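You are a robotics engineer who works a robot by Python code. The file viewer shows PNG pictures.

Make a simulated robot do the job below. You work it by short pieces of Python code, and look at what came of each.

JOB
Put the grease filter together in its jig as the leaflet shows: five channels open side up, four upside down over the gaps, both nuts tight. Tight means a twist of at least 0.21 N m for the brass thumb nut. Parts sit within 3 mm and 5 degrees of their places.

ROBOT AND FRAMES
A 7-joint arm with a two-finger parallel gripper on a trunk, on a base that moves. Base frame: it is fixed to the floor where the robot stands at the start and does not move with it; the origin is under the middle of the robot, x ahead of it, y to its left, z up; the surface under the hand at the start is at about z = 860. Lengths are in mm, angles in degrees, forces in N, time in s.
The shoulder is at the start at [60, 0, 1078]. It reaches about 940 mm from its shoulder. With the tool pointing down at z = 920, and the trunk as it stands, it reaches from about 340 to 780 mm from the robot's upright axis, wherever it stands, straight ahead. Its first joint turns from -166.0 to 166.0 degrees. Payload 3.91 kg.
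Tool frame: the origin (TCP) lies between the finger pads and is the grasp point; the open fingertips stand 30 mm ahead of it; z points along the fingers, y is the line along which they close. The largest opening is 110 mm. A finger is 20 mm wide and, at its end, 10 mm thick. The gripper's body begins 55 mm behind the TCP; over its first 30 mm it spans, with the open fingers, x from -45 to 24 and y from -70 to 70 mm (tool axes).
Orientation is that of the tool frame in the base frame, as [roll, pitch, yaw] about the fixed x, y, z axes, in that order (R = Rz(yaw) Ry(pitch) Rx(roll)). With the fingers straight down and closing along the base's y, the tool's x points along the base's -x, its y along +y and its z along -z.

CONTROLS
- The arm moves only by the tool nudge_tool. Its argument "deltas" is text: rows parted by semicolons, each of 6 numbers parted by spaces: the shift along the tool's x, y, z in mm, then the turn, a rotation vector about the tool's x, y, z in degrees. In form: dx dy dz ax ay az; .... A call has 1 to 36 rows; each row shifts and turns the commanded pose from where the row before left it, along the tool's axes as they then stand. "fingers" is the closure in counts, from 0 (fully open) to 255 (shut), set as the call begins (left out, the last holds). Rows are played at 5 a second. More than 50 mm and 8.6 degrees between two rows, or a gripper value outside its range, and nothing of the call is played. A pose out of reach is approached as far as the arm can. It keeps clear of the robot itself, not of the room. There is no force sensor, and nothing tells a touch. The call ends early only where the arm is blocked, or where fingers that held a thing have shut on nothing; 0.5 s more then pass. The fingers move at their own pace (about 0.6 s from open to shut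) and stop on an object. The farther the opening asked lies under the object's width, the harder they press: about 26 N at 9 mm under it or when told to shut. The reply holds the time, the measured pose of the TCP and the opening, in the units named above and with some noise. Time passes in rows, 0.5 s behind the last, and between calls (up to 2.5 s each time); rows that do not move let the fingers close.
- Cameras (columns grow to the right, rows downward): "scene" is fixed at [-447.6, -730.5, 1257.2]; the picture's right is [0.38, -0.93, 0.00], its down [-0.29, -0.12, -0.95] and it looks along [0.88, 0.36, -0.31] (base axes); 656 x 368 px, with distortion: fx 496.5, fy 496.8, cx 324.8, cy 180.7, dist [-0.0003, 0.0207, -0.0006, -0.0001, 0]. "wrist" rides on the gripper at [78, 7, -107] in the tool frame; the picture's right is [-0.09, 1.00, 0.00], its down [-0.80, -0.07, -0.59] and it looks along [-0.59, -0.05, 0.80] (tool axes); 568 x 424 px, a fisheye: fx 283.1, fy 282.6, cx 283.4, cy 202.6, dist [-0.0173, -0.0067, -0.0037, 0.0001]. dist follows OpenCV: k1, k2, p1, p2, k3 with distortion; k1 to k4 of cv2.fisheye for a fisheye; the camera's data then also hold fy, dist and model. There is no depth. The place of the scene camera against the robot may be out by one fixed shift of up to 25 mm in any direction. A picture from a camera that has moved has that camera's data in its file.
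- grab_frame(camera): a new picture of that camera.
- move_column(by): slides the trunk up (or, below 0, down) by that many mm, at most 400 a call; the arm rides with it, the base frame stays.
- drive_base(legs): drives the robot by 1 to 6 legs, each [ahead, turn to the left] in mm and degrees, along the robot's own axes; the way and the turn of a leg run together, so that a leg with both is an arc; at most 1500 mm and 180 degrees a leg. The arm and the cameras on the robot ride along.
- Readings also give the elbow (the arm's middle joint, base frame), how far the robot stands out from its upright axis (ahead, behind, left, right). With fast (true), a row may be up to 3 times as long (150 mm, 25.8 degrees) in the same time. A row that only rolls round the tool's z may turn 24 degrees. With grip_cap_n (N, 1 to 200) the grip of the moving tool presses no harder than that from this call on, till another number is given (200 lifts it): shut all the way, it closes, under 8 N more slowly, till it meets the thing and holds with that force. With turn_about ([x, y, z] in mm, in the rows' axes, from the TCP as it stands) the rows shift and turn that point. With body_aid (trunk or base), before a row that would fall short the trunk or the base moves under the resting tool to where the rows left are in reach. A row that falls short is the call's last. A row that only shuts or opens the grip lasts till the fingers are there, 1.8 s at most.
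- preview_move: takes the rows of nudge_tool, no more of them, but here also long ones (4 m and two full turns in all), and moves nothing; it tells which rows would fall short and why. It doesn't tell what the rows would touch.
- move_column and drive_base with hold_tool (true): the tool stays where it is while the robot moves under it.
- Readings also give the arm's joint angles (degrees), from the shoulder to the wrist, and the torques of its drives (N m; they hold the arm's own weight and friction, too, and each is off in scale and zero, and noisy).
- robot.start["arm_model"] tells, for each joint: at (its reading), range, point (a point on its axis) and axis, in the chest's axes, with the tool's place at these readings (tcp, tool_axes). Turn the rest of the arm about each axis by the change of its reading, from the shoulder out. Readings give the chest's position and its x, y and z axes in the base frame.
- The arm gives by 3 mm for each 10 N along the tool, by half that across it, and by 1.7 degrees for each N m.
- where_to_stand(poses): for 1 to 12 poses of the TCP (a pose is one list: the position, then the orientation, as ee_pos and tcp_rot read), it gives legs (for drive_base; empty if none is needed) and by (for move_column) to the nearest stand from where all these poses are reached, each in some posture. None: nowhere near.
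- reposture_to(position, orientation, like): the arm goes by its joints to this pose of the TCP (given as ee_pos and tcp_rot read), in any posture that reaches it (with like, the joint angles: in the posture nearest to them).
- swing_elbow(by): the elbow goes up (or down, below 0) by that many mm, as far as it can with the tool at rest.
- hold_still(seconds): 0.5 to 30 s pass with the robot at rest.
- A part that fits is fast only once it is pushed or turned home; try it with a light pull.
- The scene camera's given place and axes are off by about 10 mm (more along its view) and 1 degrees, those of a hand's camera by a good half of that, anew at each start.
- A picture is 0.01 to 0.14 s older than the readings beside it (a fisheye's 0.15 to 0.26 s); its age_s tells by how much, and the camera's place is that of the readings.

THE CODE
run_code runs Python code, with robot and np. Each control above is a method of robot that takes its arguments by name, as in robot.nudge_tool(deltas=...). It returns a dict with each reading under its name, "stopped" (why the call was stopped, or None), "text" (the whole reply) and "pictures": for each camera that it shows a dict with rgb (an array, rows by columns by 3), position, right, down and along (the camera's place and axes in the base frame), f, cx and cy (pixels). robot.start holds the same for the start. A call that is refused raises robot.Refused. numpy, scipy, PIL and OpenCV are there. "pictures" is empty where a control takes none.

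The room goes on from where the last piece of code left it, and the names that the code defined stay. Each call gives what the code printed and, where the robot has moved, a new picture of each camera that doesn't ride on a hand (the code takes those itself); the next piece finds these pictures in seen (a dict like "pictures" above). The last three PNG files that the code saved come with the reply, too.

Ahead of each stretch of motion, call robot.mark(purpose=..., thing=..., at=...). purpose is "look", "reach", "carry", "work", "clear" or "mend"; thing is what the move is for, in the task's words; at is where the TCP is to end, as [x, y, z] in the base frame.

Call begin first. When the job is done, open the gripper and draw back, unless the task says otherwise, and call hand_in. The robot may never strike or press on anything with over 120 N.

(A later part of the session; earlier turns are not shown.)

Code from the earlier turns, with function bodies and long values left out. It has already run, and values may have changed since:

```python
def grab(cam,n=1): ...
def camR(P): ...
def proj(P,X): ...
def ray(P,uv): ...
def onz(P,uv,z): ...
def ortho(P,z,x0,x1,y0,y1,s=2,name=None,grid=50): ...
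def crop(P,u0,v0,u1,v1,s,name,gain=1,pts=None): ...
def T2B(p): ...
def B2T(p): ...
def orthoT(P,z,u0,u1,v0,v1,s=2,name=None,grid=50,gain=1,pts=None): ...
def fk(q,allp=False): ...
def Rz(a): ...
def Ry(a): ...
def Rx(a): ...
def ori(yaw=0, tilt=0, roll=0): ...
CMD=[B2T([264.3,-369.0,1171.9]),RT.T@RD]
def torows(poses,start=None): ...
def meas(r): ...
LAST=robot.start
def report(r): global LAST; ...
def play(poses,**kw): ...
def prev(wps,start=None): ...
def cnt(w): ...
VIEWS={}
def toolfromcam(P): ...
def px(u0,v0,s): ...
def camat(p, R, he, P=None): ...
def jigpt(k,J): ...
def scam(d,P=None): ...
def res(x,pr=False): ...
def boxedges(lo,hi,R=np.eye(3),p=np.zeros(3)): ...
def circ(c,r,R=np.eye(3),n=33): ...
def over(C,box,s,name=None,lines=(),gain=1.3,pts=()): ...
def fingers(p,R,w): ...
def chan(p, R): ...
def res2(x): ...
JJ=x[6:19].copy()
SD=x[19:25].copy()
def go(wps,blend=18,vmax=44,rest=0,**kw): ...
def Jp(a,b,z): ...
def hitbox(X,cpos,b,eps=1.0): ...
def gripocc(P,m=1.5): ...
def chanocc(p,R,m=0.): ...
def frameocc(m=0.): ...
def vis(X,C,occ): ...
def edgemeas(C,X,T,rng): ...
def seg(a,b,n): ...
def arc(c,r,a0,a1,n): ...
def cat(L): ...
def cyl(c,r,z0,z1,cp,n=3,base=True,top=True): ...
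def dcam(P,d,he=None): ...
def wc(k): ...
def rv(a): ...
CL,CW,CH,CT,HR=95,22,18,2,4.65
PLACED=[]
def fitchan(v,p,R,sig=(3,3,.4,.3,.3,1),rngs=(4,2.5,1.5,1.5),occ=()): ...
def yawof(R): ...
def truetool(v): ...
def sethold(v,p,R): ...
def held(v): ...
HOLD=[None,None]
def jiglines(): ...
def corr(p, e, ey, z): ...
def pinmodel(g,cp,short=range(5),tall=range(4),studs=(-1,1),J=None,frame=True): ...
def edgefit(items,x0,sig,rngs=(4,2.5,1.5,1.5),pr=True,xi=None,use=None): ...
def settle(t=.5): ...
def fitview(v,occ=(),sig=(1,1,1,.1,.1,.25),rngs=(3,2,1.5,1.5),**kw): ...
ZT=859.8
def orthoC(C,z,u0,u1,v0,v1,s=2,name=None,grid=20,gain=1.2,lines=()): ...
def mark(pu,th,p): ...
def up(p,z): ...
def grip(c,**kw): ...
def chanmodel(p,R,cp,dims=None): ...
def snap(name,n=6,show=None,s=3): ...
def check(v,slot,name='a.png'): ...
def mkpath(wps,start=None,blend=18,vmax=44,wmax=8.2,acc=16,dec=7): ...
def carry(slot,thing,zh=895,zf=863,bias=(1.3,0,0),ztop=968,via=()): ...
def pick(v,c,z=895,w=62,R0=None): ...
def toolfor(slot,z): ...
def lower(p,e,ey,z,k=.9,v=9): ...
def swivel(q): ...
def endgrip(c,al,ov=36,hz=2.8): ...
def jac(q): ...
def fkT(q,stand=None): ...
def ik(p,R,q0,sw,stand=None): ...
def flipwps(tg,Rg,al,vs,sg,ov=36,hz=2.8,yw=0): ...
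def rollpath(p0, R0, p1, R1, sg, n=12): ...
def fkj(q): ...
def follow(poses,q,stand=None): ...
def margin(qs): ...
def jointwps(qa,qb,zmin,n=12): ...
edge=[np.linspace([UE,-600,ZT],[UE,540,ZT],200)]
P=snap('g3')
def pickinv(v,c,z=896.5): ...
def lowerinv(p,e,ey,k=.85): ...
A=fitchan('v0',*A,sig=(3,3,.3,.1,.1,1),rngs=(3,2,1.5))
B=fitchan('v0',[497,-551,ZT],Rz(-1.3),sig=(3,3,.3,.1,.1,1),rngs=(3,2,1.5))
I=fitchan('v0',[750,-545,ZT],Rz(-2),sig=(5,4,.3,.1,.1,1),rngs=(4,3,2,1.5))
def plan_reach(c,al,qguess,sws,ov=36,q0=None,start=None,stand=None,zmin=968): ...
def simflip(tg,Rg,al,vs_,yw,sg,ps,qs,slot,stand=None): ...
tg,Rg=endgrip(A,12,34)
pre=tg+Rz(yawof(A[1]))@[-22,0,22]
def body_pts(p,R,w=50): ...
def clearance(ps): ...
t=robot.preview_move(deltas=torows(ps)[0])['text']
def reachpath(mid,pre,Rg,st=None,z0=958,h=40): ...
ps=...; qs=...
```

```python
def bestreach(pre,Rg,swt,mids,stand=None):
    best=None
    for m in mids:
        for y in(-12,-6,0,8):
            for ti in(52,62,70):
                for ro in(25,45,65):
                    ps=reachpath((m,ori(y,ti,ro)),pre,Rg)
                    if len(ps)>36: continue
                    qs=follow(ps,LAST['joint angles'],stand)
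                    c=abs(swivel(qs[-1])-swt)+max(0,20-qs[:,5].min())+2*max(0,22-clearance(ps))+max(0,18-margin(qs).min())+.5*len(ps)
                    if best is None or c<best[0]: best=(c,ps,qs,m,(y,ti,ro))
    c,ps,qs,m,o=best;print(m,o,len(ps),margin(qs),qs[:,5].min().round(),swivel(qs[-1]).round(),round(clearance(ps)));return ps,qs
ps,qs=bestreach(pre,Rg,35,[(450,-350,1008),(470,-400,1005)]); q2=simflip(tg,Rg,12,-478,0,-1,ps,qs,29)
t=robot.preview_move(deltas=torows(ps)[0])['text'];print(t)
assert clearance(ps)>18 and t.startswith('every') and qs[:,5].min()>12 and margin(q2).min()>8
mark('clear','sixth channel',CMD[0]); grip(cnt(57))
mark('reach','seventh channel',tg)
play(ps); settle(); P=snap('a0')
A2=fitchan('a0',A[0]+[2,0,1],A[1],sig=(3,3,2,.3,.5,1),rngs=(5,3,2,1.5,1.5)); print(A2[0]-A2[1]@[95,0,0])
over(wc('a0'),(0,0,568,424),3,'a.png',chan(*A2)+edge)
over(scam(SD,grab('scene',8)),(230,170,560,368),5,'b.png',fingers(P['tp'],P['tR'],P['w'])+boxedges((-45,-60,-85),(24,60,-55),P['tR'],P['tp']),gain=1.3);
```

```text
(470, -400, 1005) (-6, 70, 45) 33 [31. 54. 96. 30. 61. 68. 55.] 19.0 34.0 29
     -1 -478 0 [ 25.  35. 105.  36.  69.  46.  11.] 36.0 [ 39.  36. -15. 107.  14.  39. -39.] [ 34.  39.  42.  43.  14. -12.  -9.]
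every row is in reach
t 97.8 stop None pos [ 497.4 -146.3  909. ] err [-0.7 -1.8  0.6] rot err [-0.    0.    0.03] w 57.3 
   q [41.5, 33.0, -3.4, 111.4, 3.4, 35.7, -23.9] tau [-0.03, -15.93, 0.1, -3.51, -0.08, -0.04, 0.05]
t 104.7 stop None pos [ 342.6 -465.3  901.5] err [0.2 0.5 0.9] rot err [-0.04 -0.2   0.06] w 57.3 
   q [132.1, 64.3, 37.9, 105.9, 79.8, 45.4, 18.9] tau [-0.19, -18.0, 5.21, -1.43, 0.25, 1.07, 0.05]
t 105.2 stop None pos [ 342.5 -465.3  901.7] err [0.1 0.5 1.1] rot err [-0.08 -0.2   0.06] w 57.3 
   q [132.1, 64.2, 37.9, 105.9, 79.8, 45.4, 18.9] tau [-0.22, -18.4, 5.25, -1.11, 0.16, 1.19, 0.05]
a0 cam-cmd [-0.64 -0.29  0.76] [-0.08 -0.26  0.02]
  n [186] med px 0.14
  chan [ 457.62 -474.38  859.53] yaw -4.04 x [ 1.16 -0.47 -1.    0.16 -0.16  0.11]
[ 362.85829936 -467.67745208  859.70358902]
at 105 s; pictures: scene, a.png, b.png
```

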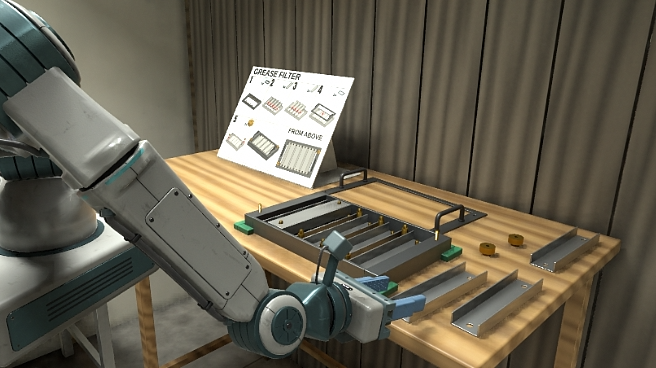

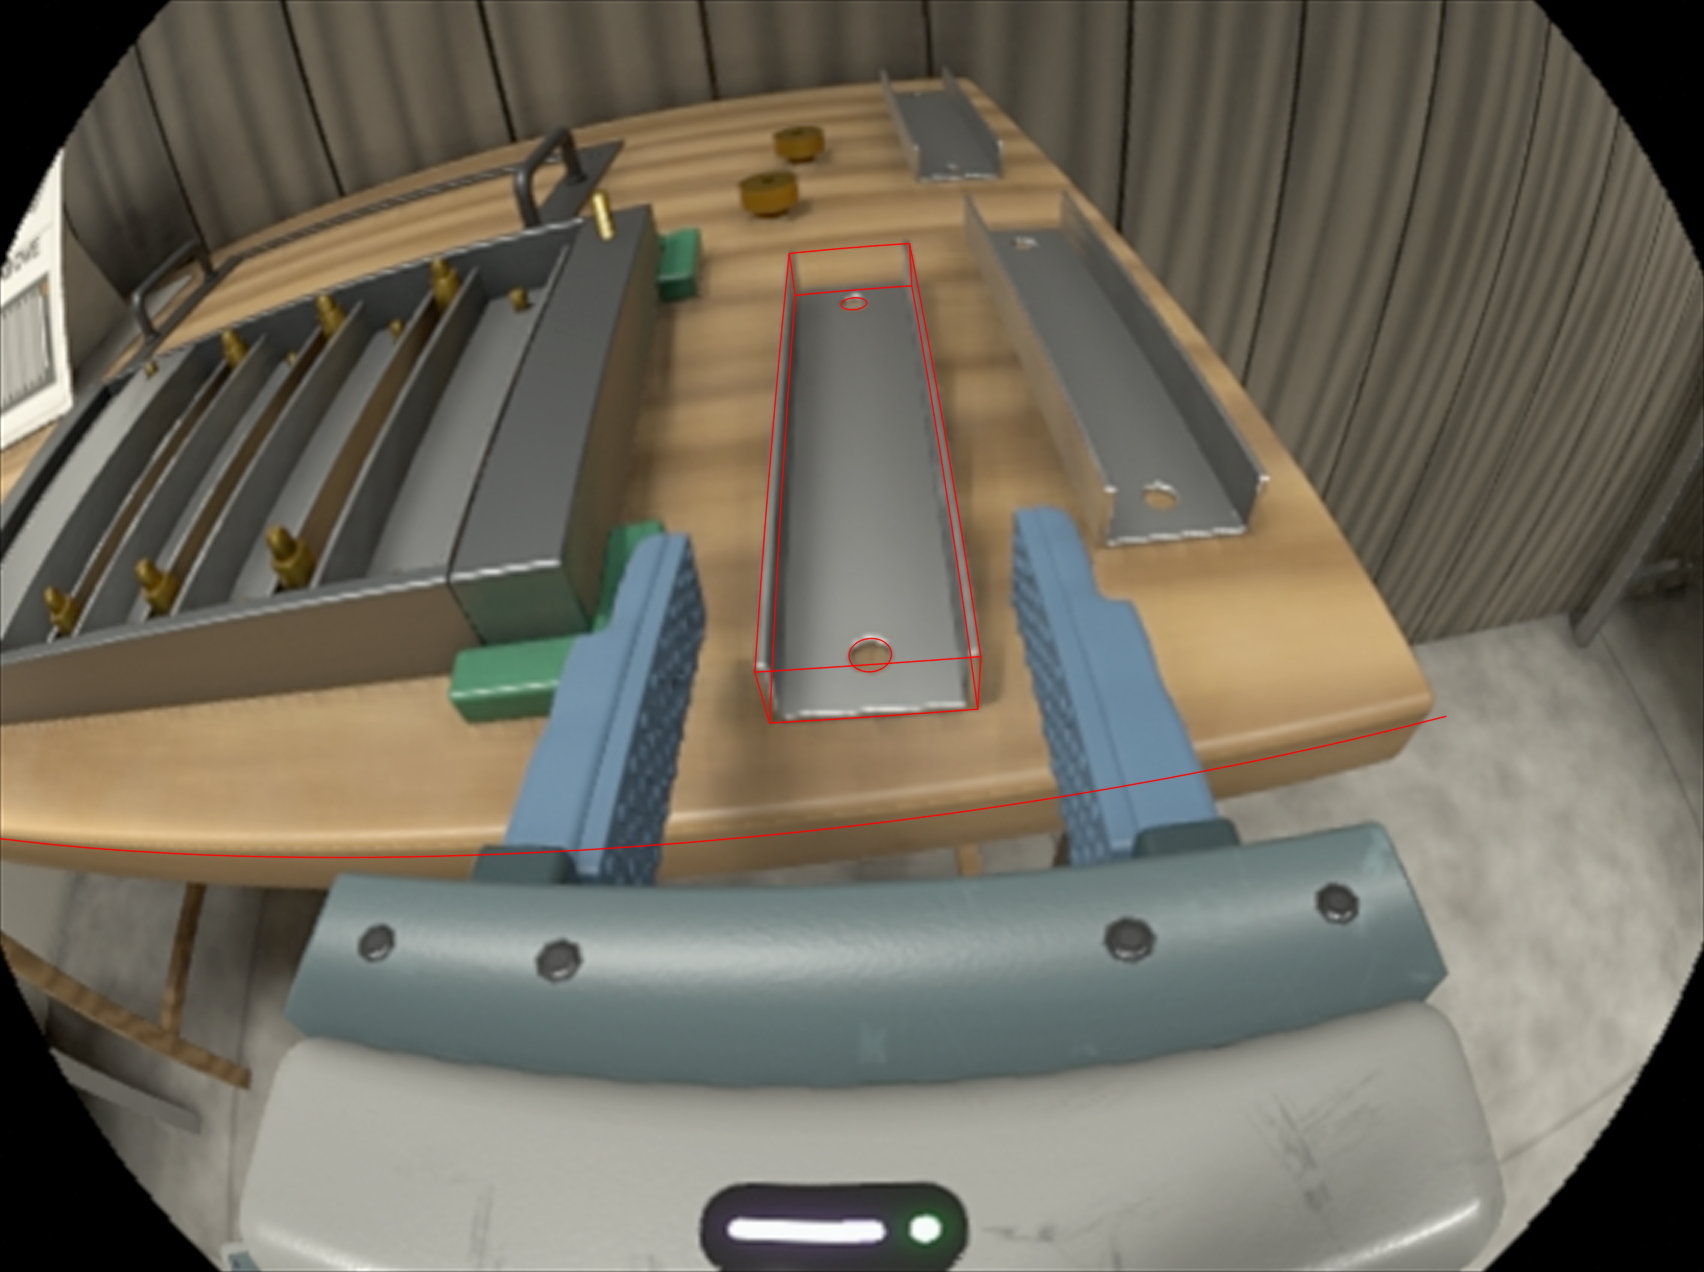

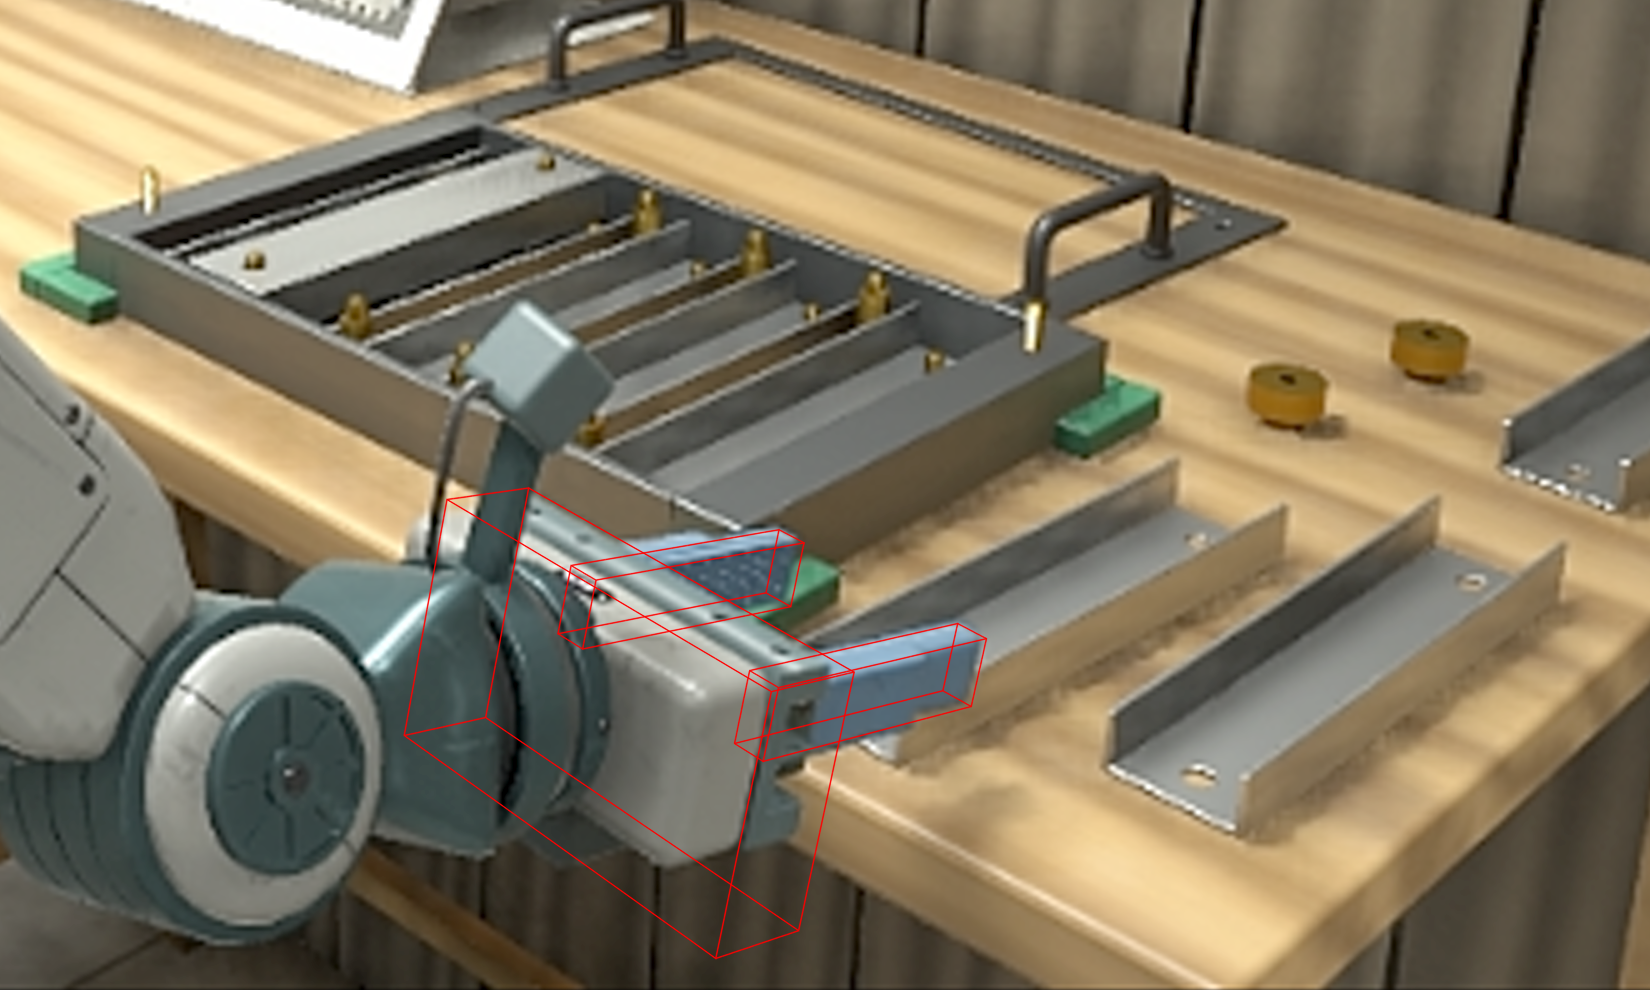

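```python
def flip(v,c2,al,ov,vs_,yw,sg,w_open,dv=0,lift=42,hz=2.8,pull=10):
    P=VIEWS[v+'0'];ne=c2[0]-c2[1]@[95,0,0];y0=yawof(c2[1]);a=np.radians(al);hh=hz+30*np.sin(a)+10*np.cos(a)
    tg2=up(ne+Rz(y0)@[ov-30*np.cos(a),dv,0],(ne[2]+ZT)/2+hh)-(P['tp']-CMD[0])*.6;Rg=ori(y0,90-al,180);print(tg2)
    go([(tg2,Rg)],vmax=9,fingers=cnt(w_open)); grip(255); P=snap(v+'1'); assert 42<P['w']<45
    p,R=fitchan(v+'1',c2[0],Rz(y0),sig=(3,3,.5,.2,.1,1),rngs=(5,3,2,1.5,1.5)); sethold(v+'1',p,R)
    ts,Rs=flipwps(tg2,Rg,al,vs_,sg,yw=yw,hz=hz); ts[0]-=40*abs(np.sin(np.radians(yw)))
    mark('carry',NAME,ts)
    l=tg2+[-pull,0,lift]
    ps=mkpath([(l,Rg)]+rollpath(l,Rg,ts+[0,0,62],Rs,sg)+[(ts+[0,0,20],Rs)],blend=8)
    qs=follow(ps,LAST['joint angles']);t=robot.preview_move(deltas=torows(ps)[0])['text'];print(len(ps),t,margin(qs)); assert t.startswith('every') and margin(qs).min()>4
    play(ps); P=snap(v+'2')
    over(wc(v+'2'),(0,0,568,424),2.5,'a.png',chan(*held(v+'2'))+edge)
    over(scam(SD,grab('scene',8)),(230,170,560,368),5,'b.png',chan(*held(v+'2')),gain=1.3)
    return ts,Rs
NAME='seventh channel'
ts,Rs=flip('a',A2,12,32,-478,-2,-1,52,dv=-.7)
```

```text
[ 365.57073157 -468.59807512  878.2033223 ]
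t 106.6 stop None pos [ 364.8 -470.6  879.3] err [-0.8 -2.   1.1] rot err [-0.05 -0.2  -0.05] w 52.5 
   q [129.1, 68.2, 37.7, 102.5, 81.1, 44.1, 17.1] tau [-0.25, -18.48, 5.4, -1.24, 0.22, 1.09, 0.04]
t 107.3 stop None pos [ 364.5 -470.8  879.5] err [-1.  -2.2  1.3] rot err [-0.07 -0.2  -0.05] w 43.7 
   q [129.1, 68.2, 37.7, 102.5, 81.1, 44.1, 17.1] tau [-0.85, -17.77, 5.18, -1.54, 0.12, 1.13, 0.05]
a1 cam-cmd [-0.5  -0.77 -0.38] [-0.12 -0.17 -0.12]
  n [167] med px 0.13
  chan [ 457.25 -475.25  861.42] yaw -3.75 x [-0.37 -0.87  1.89  0.07  0.09  0.29]
28 every row is in reach [ 24.  36. 103.  35.  69.  48.  10.]
t 113.2 stop None pos [ 293.2 -477.1  878.4] err [-2.8  0.9 -0.6] rot err [ 0.04  0.1  -0.1 ] w 43.7 
   q [139.0, 81.9, 39.7, 94.7, 69.0, 66.3, -162.1] tau [-0.4, -19.12, 6.11, -0.17, 0.36, 1.35, 0.08]
a2 cam-cmd [-2.68  1.58 -1.13] [-0.04  0.18 -0.12]
at 113 s; pictures: scene, a.png, b.png
```

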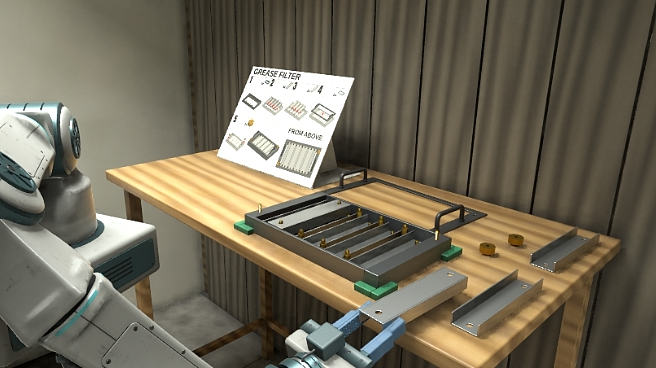

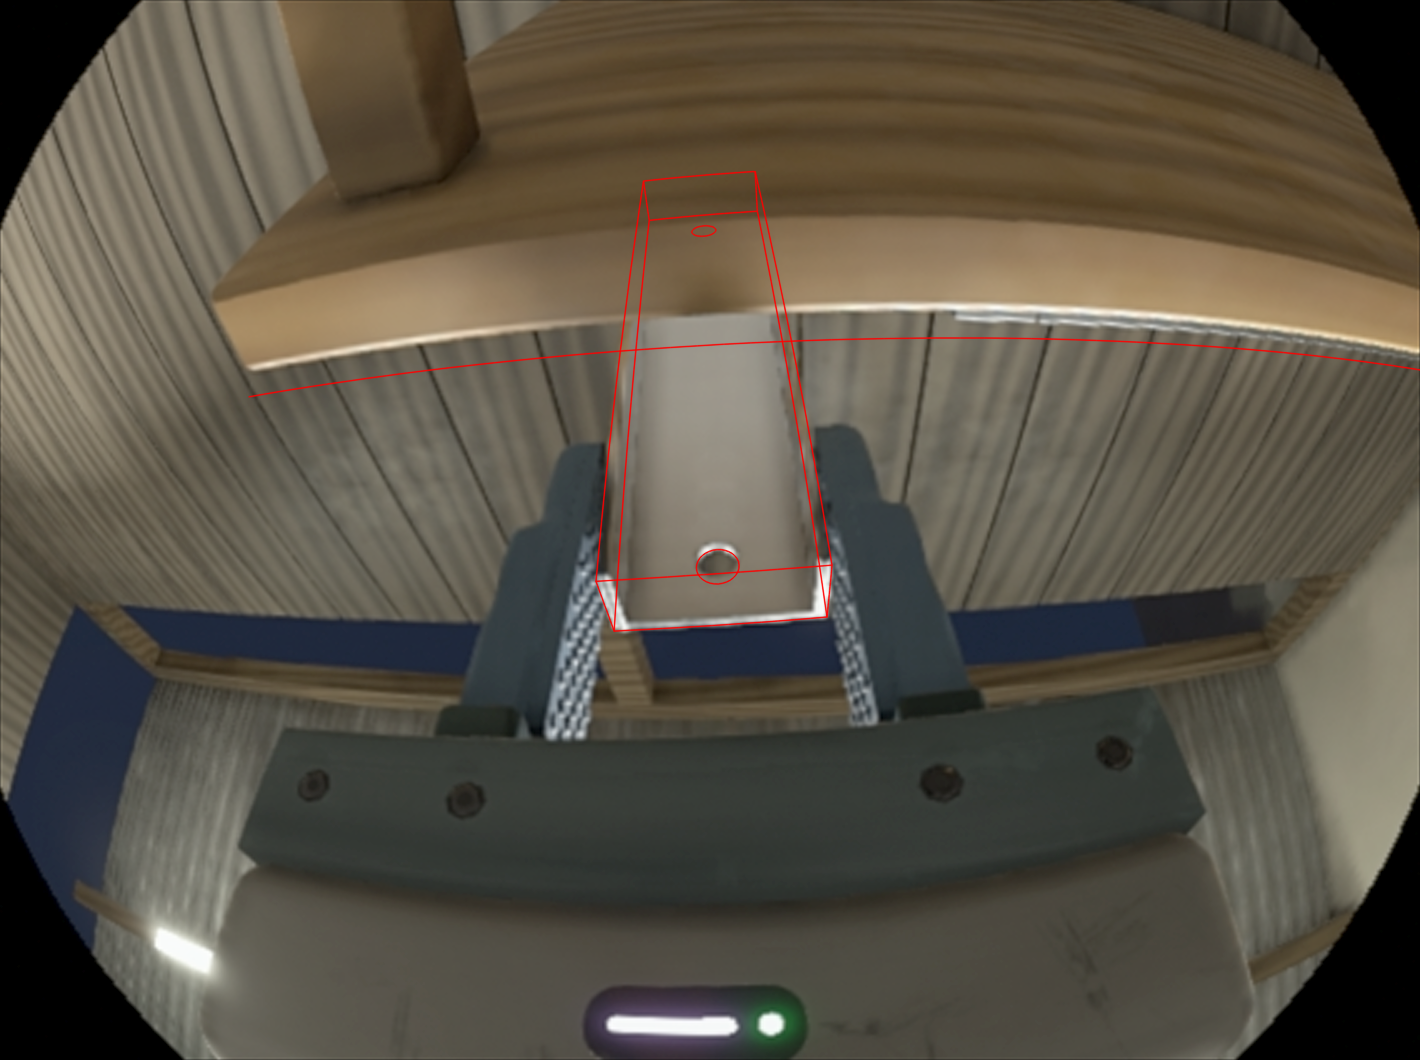

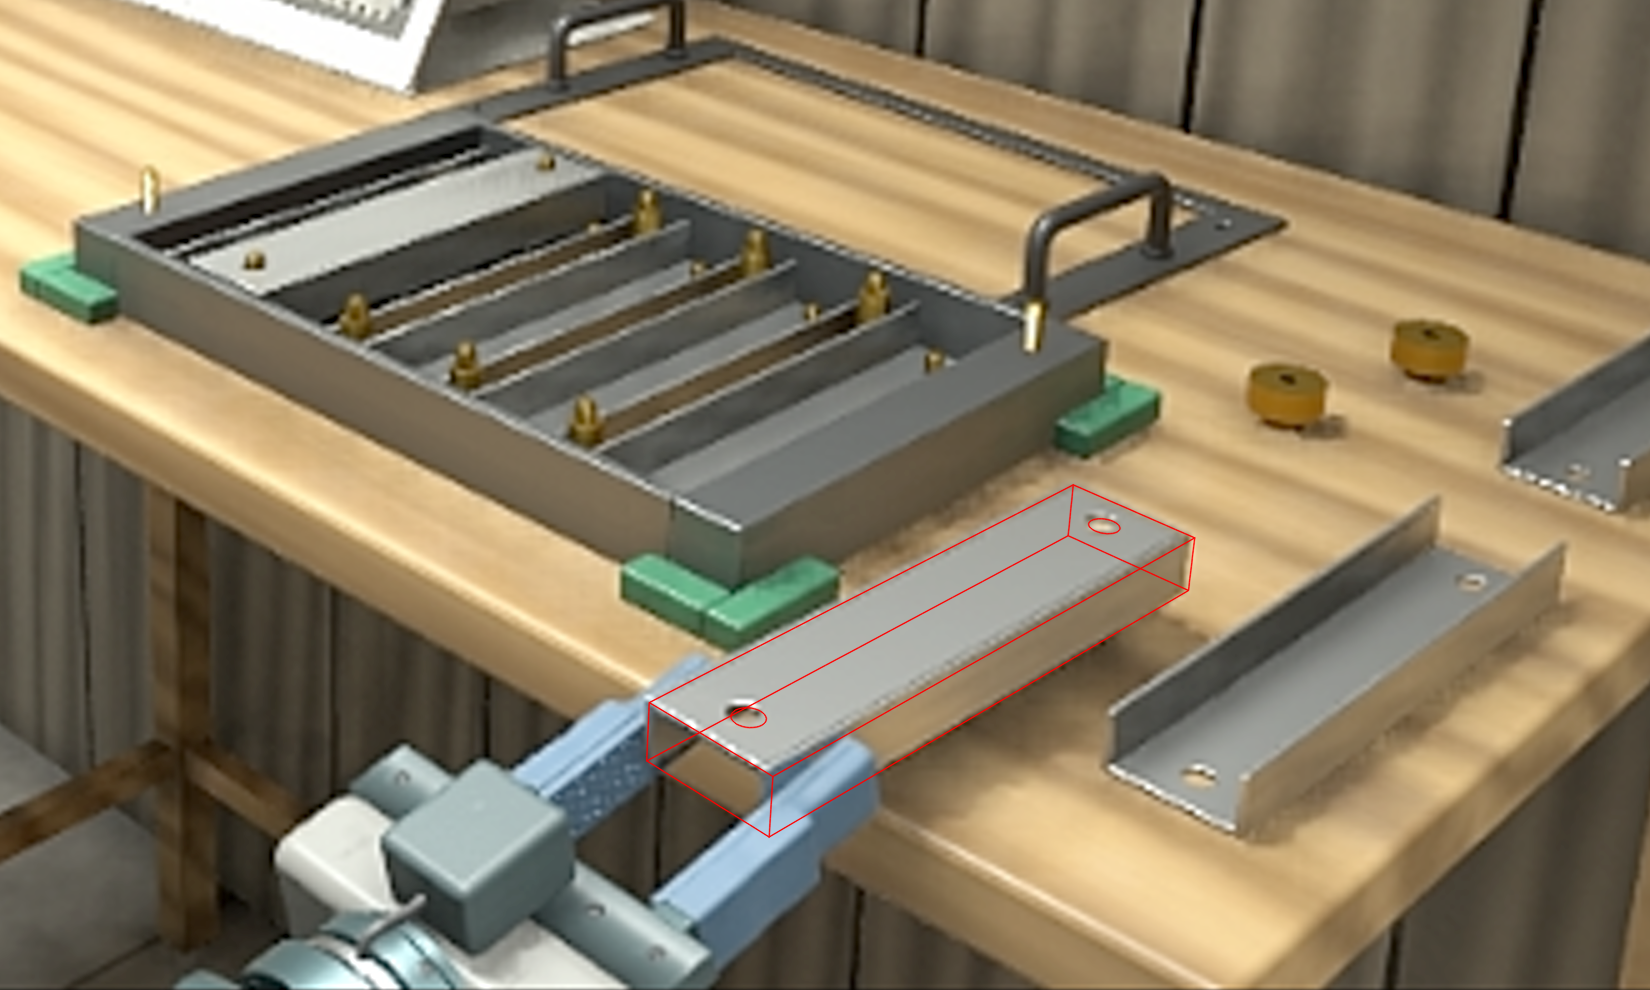

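```python
def setdown(v,ts,Rs,al,yw):
    off=Rs@HOLD[0]; ts=up(ts,ZT+CH+.3-off[2]); print(ts)
    go([(ts,Rs)],vmax=8)
    mark('clear',NAME,CMD[0]); grip(cnt(62))
    cc=up((meas(LAST)[0]+ts)/2+off-Rz(yw)@[2.5,0,0],ZT+CH); g=up(cc+Rz(yw)@[8.5,0,0],896.5); mark('reach',NAME,g)
    ps=mkpath([(ts+[0,0,40+(al-12)],ori(yw,83+al)),(up(ts+Rz(yw)@[30,0,0],920),ori(yw,60)),(up(g,925),ori(yw))],blend=10)
    t=robot.preview_move(deltas=torows(ps)[0])['text']; assert t.startswith('every'),t
    play(ps); settle(); snap(v+'3')
    c=fitchan(v+'3',cc,Rz(yw)@Rx(180),rngs=(6,4,2,1.5,1.5))
    over(wc(v+'3'),(0,0,568,320),2,'b.png',chan(*c)+edge)
    assert np.linalg.norm(c[0]-cc)<5 and abs(yawof(c[1])-yw)<2
    return c
Ai=setdown('a',ts,Rs,12,-2)
pickinv('a4',Ai)
def toolfor(slot,z): R=ori(JJ[2]+.2); return Jp(0,slot,z)-R@HOLD[0],R
carry(29,NAME,zh=912,zf=890,bias=(.9,0,0),ztop=962)
p,R,e,ey=check('a5',29)
```

```text
[ 295.9804752  -478.          860.81080519]
t 114.2 stop None pos [ 294.2 -477.6  861.5] err [-1.7  0.4  0.7] rot err [-0.03 -0.2   0.1 ] w 43.7 
   q [138.2, 84.3, 39.0, 92.2, 68.1, 67.3, -162.3] tau [-0.69, -18.45, 5.1, -0.2, 0.21, 0.41, 0.08]
t 114.8 stop None pos [ 295.1 -478.3  859. ] err [-0.9 -0.3 -1.8] rot err [-0.05 -0.2   0.1 ] w 62.5 
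   q [138.2, 84.5, 39.0, 92.1, 68.0, 67.4, -162.3] tau [0.01, -19.12, 5.9, 0.09, 0.3, 1.11, 0.08]
t 118.7 stop None pos [ 393.7 -482.4  927.2] err [-0.1  0.1  2.2] rot err [ 0.  -0.  -0.2] w 62.5 
   q [69.0, 48.4, -17.0, 79.2, 15.5, 54.7, -64.2] tau [0.32, -20.57, -1.23, -4.36, -0.07, -0.04, 0.04]
t 119.2 stop None pos [ 393.9 -482.3  927.2] err [0.1 0.2 2.2] rot err [ 0.  -0.  -0.2] w 62.5 
   q [69.0, 48.3, -17.0, 79.2, 15.5, 54.7, -64.2] tau [-0.12, -20.58, -1.39, -4.46, -0.13, 0.02, 0.04]
a3 cam-cmd [0.66 0.72 3.16] [-0.04  0.03 -0.2 ]
  n [129] med px 0.26
  chan [ 385.51 -482.55  878.43] yaw -2.58 x [ 0.23 -0.3   0.63 -0.09 -0.64 -0.58]
t 120.4 stop None pos [ 393.7 -483.6  897.4] err [-0.3 -0.7  0.9] rot err [-0.1   0.1   0.08] w 62.5 
   q [69.4, 50.9, -16.4, 79.5, 16.1, 51.8, -64.2] tau [-0.43, -21.0, -1.57, -4.17, -0.14, 0.01, 0.08]
t 121.3 stop None pos [ 393.9 -483.7  897.3] err [-0.1 -0.8  0.8] rot err [-0.1   0.1   0.08] w 43.1 
   q [69.4, 51.0, -16.4, 79.4, 16.2, 51.9, -64.2] tau [-0.23, -20.44, -1.44, -4.66, -0.16, 0.15, 0.15]
a4 cam-cmd [0.68 0.48 1.2 ] [-0.02  0.07  0.  ]
  n [74] med px 0.21
  chan [ 385.29 -483.12  877.28] yaw -2.6 x [-0.2  -0.17 -0.52 -0.05 -0.17 -0.02]
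  hold [ 8.88 -0.46 19.9 ]
t 124.3 stop None pos [ 497.3 -201.4  933.6] err [-0.9  1.1  1.7] rot err [-0.2  -0.   -0.34] w 43.1 
   q [38.6, 33.7, -15.2, 106.1, 12.3, 41.8, -37.3] tau [-0.21, -16.53, -0.89, -4.0, -0.07, 0.03, 0.09]
t 124.8 stop None pos [ 497.2 -201.4  933.8] err [-1.   1.   1.9] rot err [-0.2  -0.   -0.34] w 43.1 
   q [38.6, 33.7, -15.2, 106.1, 12.3, 41.8, -37.4] tau [-0.01, -16.98, -1.07, -4.0, -0.12, 0.07, 0.07]
a5 cam-cmd [-2.04 -0.51  2.52] [-0.27  0.16 -0.25]
  n [222] med px 0.24
  view corr [-0.35  0.14 -1.22  0.   -0.02 -0.1 ]
  n [96] med px 0.35
  chan [ 487.5  -202.41  912.95] yaw -0.07 x [-0.01  0.14 -0.05  0.08 -1.09  0.14]
  to go [ 1.03 -0.53  0.  ] 0.1 hold [ 8.88 -0.31 19.95] true-cmd [-1.89  0.4   1.  ]
at 125 s; pictures: scene, b.png, a.png
```

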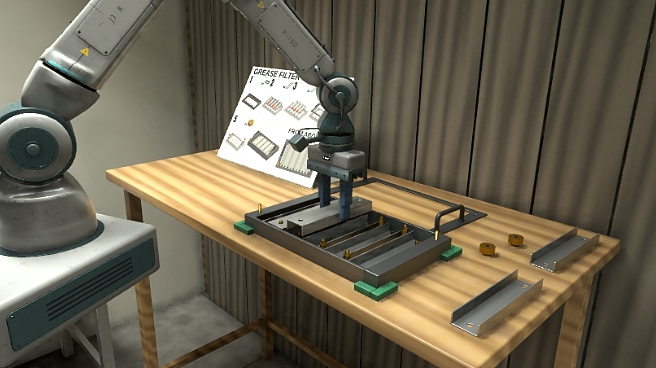

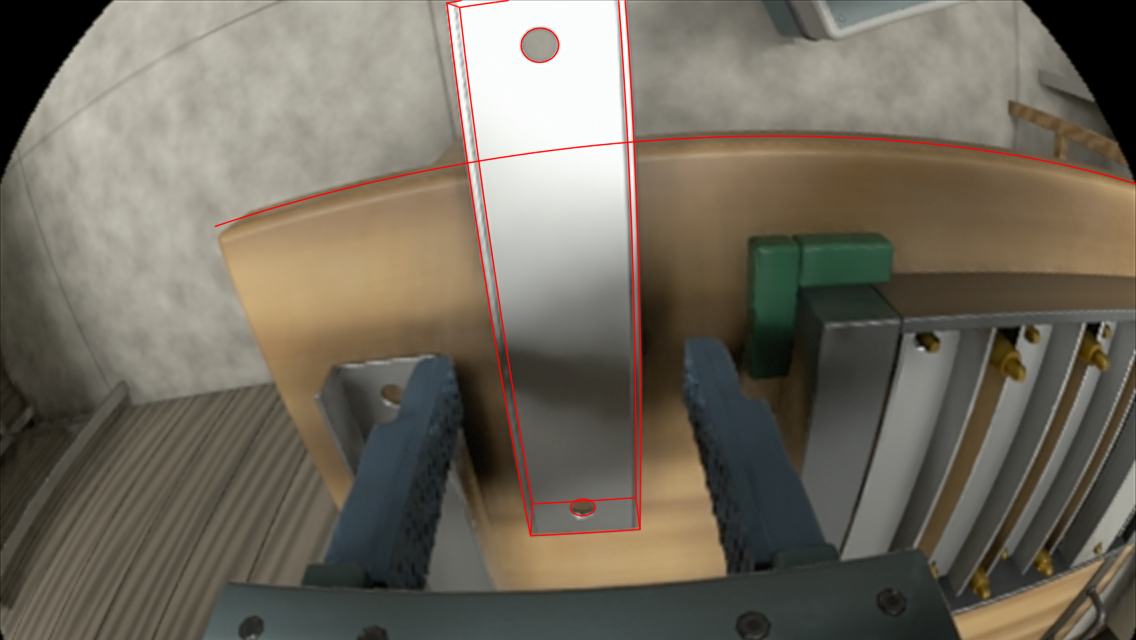

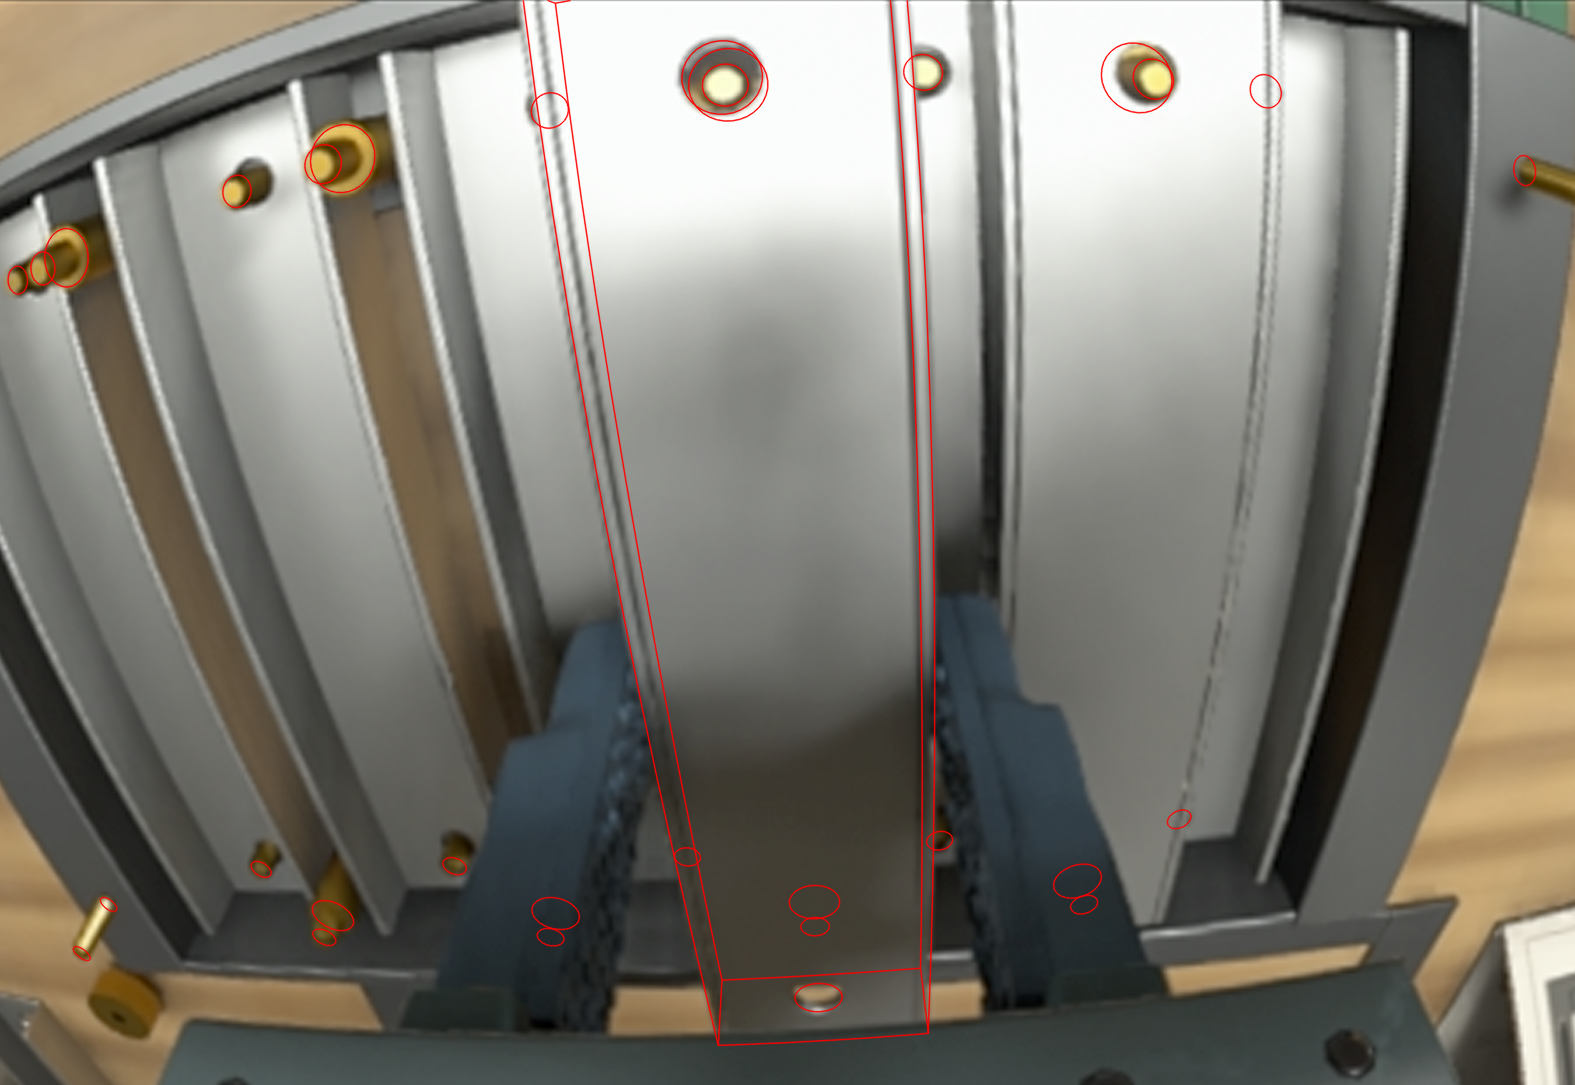

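```python
lowerinv(p,e,ey); p,R,e,ey=check('a6',29)
B2=fitchan('a0',B[0]+[3,0,0],B[1],sig=(3,3,1,.3,.3,1),rngs=(5,3,2,1.5,1.5)); B=(up(B2[0],ZT),Rz(yawof(B2[1])))
tg,Rg=endgrip(B,21,34);pre=tg+Rz(yawof(B[1]))@[-22,0,22]
ps,qs=bestreach(pre,Rg,26,[(470,-400,1000),(490,-450,1000)]); q2=simflip(tg,Rg,21,-515,-2,-1,ps,qs,-29)
```

```text
t 126.1 stop None pos [ 497.9 -202.1  909.9] err [-1.3  0.8  1.1] rot err [-0.3  -0.   -0.12] w 43.1 
   q [39.1, 36.2, -14.3, 106.5, 13.1, 38.8, -38.0] tau [-0.61, -16.05, -0.08, -3.47, 0.2, 0.54, 0.15]
t 126.6 stop None pos [ 497.8 -202.1  909.8] err [-1.4  0.7  1. ] rot err [-0.2  -0.   -0.12] w 43.1 
   q [39.2, 36.2, -14.3, 106.5, 13.1, 38.9, -38.0] tau [-1.35, -16.25, -0.32, -3.19, 0.22, 0.17, 0.09]
a6 cam-cmd [-0.13 -0.01  0.82] [-0.24  0.04 -0.24]
  n [231] med px 0.23
  view corr [-1.17  0.95 -0.27 -0.16 -0.04 -0.15]
  n [89] med px 0.24
  chan [ 488.87 -202.32  888.66] yaw 0.06 x [ 0.25 -0.21 -0.55  0.04 -0.27 -0.09]
  to go [-0.35 -0.62  0.  ] -0.02 hold [ 8.63 -0.52 20.5 ] true-cmd [-1.67  1.19  0.32]
  n [181] med px 0.38
  chan [ 496.03 -551.39  860.79] yaw -1.52 x [-1.03 -0.55  1.18 -0.47  0.28 -0.49]
(490, -450, 1000) (-12, 70, 25) 34 [ 49.  56. 111.  36.  54.  62.  40.] 21.0 18.0 39
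     -1 -515 -2 [ 42.  36. 112.  44.  52.  21.  11.] 43.0 [ 33.  43. -32. 100.  30.  46. -56.] [ 18.  25.  24.  20.  -0. -27. -21.]
at 127 s; pictures: scene, a.png
```

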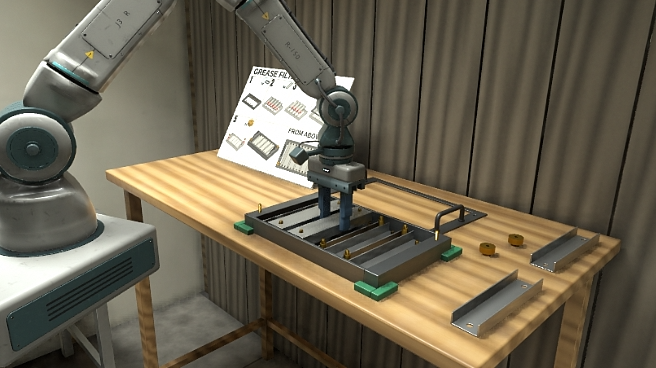

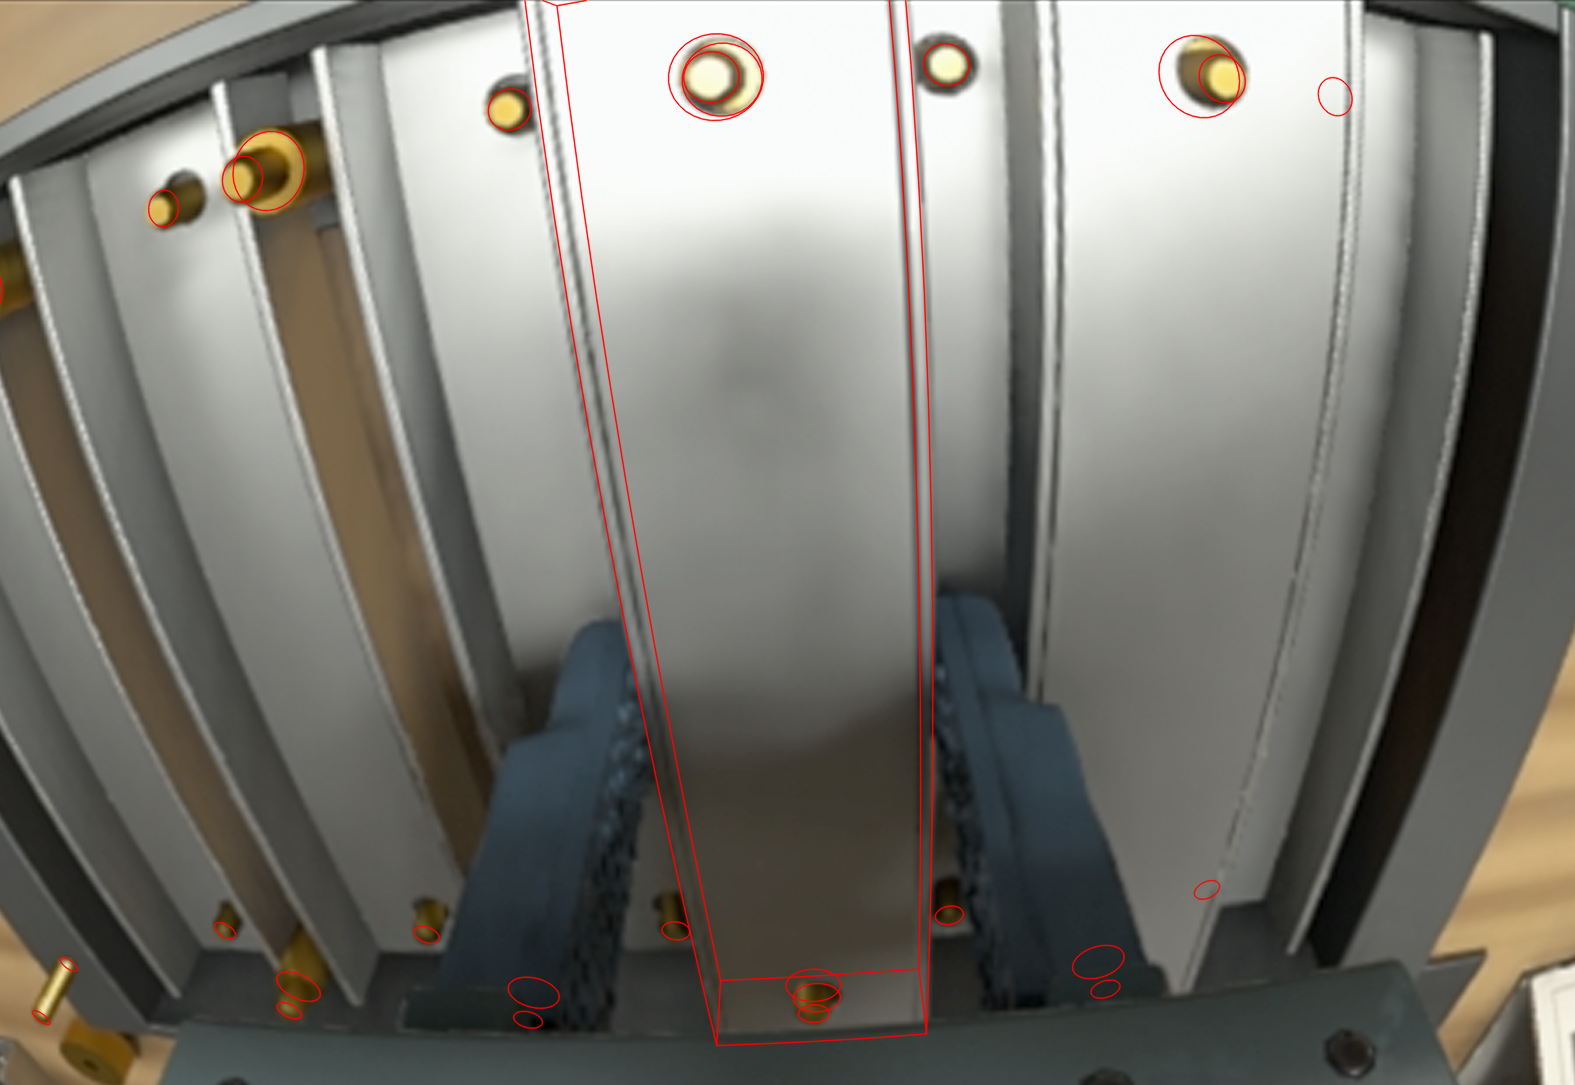

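```python
PLACED.append((up(p,890),Rz(yawof(R))@Rx(180)))
t=robot.preview_move(deltas=torows(ps)[0])['text'];print(t); assert t.startswith('every')
mark('clear',NAME,CMD[0]); grip(cnt(48))
NAME='eighth channel'; mark('reach',NAME,tg)
play(ps); settle(); P=snap('b0')
B2=fitchan('b0',B[0]+[1,0,0],B[1],sig=(3,3,2,.3,.5,1),rngs=(5,3,2,1.5,1.5)); print(B2[0]-B2[1]@[95,0,0])
I2=fitchan('b0',I[0]+[2,0,0],I[1],sig=(3,3,1,.2,.2,1),rngs=(3,2,1.5,1.5))
over(wc('b0'),(0,0,568,424),3,'a.png',chan(*B2)+chan(*I2)+edge)
over(scam(SD,grab('scene',8)),(300,200,600,368),5,'b.png',fingers(P['tp'],P['tR'],P['w']),gain=1.3);
```

```text
every row is in reach
t 127.2 stop None pos [ 498.2 -200.9  908.2] err [-0.9  2.  -0.6] rot err [-0.2  -0.   -0.12] w 48.3 
   q [39.1, 36.2, -14.3, 106.4, 13.1, 38.9, -37.9] tau [-0.09, -16.56, -1.0, -3.91, -0.06, 0.09, 0.11]
t 134.3 stop None pos [ 384.1 -547.8  904.8] err [-1.   0.6  0.1] rot err [-0.11 -0.1   0.14] w 48.3 
   q [111.7, 61.0, 18.7, 84.6, 76.4, 53.0, 40.7] tau [0.12, -20.47, 3.01, -3.37, 0.57, 0.79, 0.04]
t 134.8 stop None pos [ 383.9 -547.7  904.8] err [-1.2  0.8  0.1] rot err [-0.11  0.    0.14] w 48.3 
   q [111.7, 61.0, 18.7, 84.7, 76.4, 52.9, 40.6] tau [-0.03, -21.39, 3.03, -3.42, 0.47, 0.88, 0.08]
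b0 cam-cmd [-2.33  1.2   0.05] [-0.03 -0.09  0.03]
  n [191] med px 0.13
  chan [ 498.4  -551.66  860.5 ] yaw -1.17 x [ 1.37 -0.27  0.7  -0.04  0.04  0.35]
[ 403.42253401 -549.72558037  860.57229503]
  n [131] med px 0.43
  chan [ 752.26 -547.84  860.88] yaw -2.36 x [-1.24 -0.6   1.15 -0.01 -0.53  0.28]
at 135 s; pictures: scene, a.png, b.png
```

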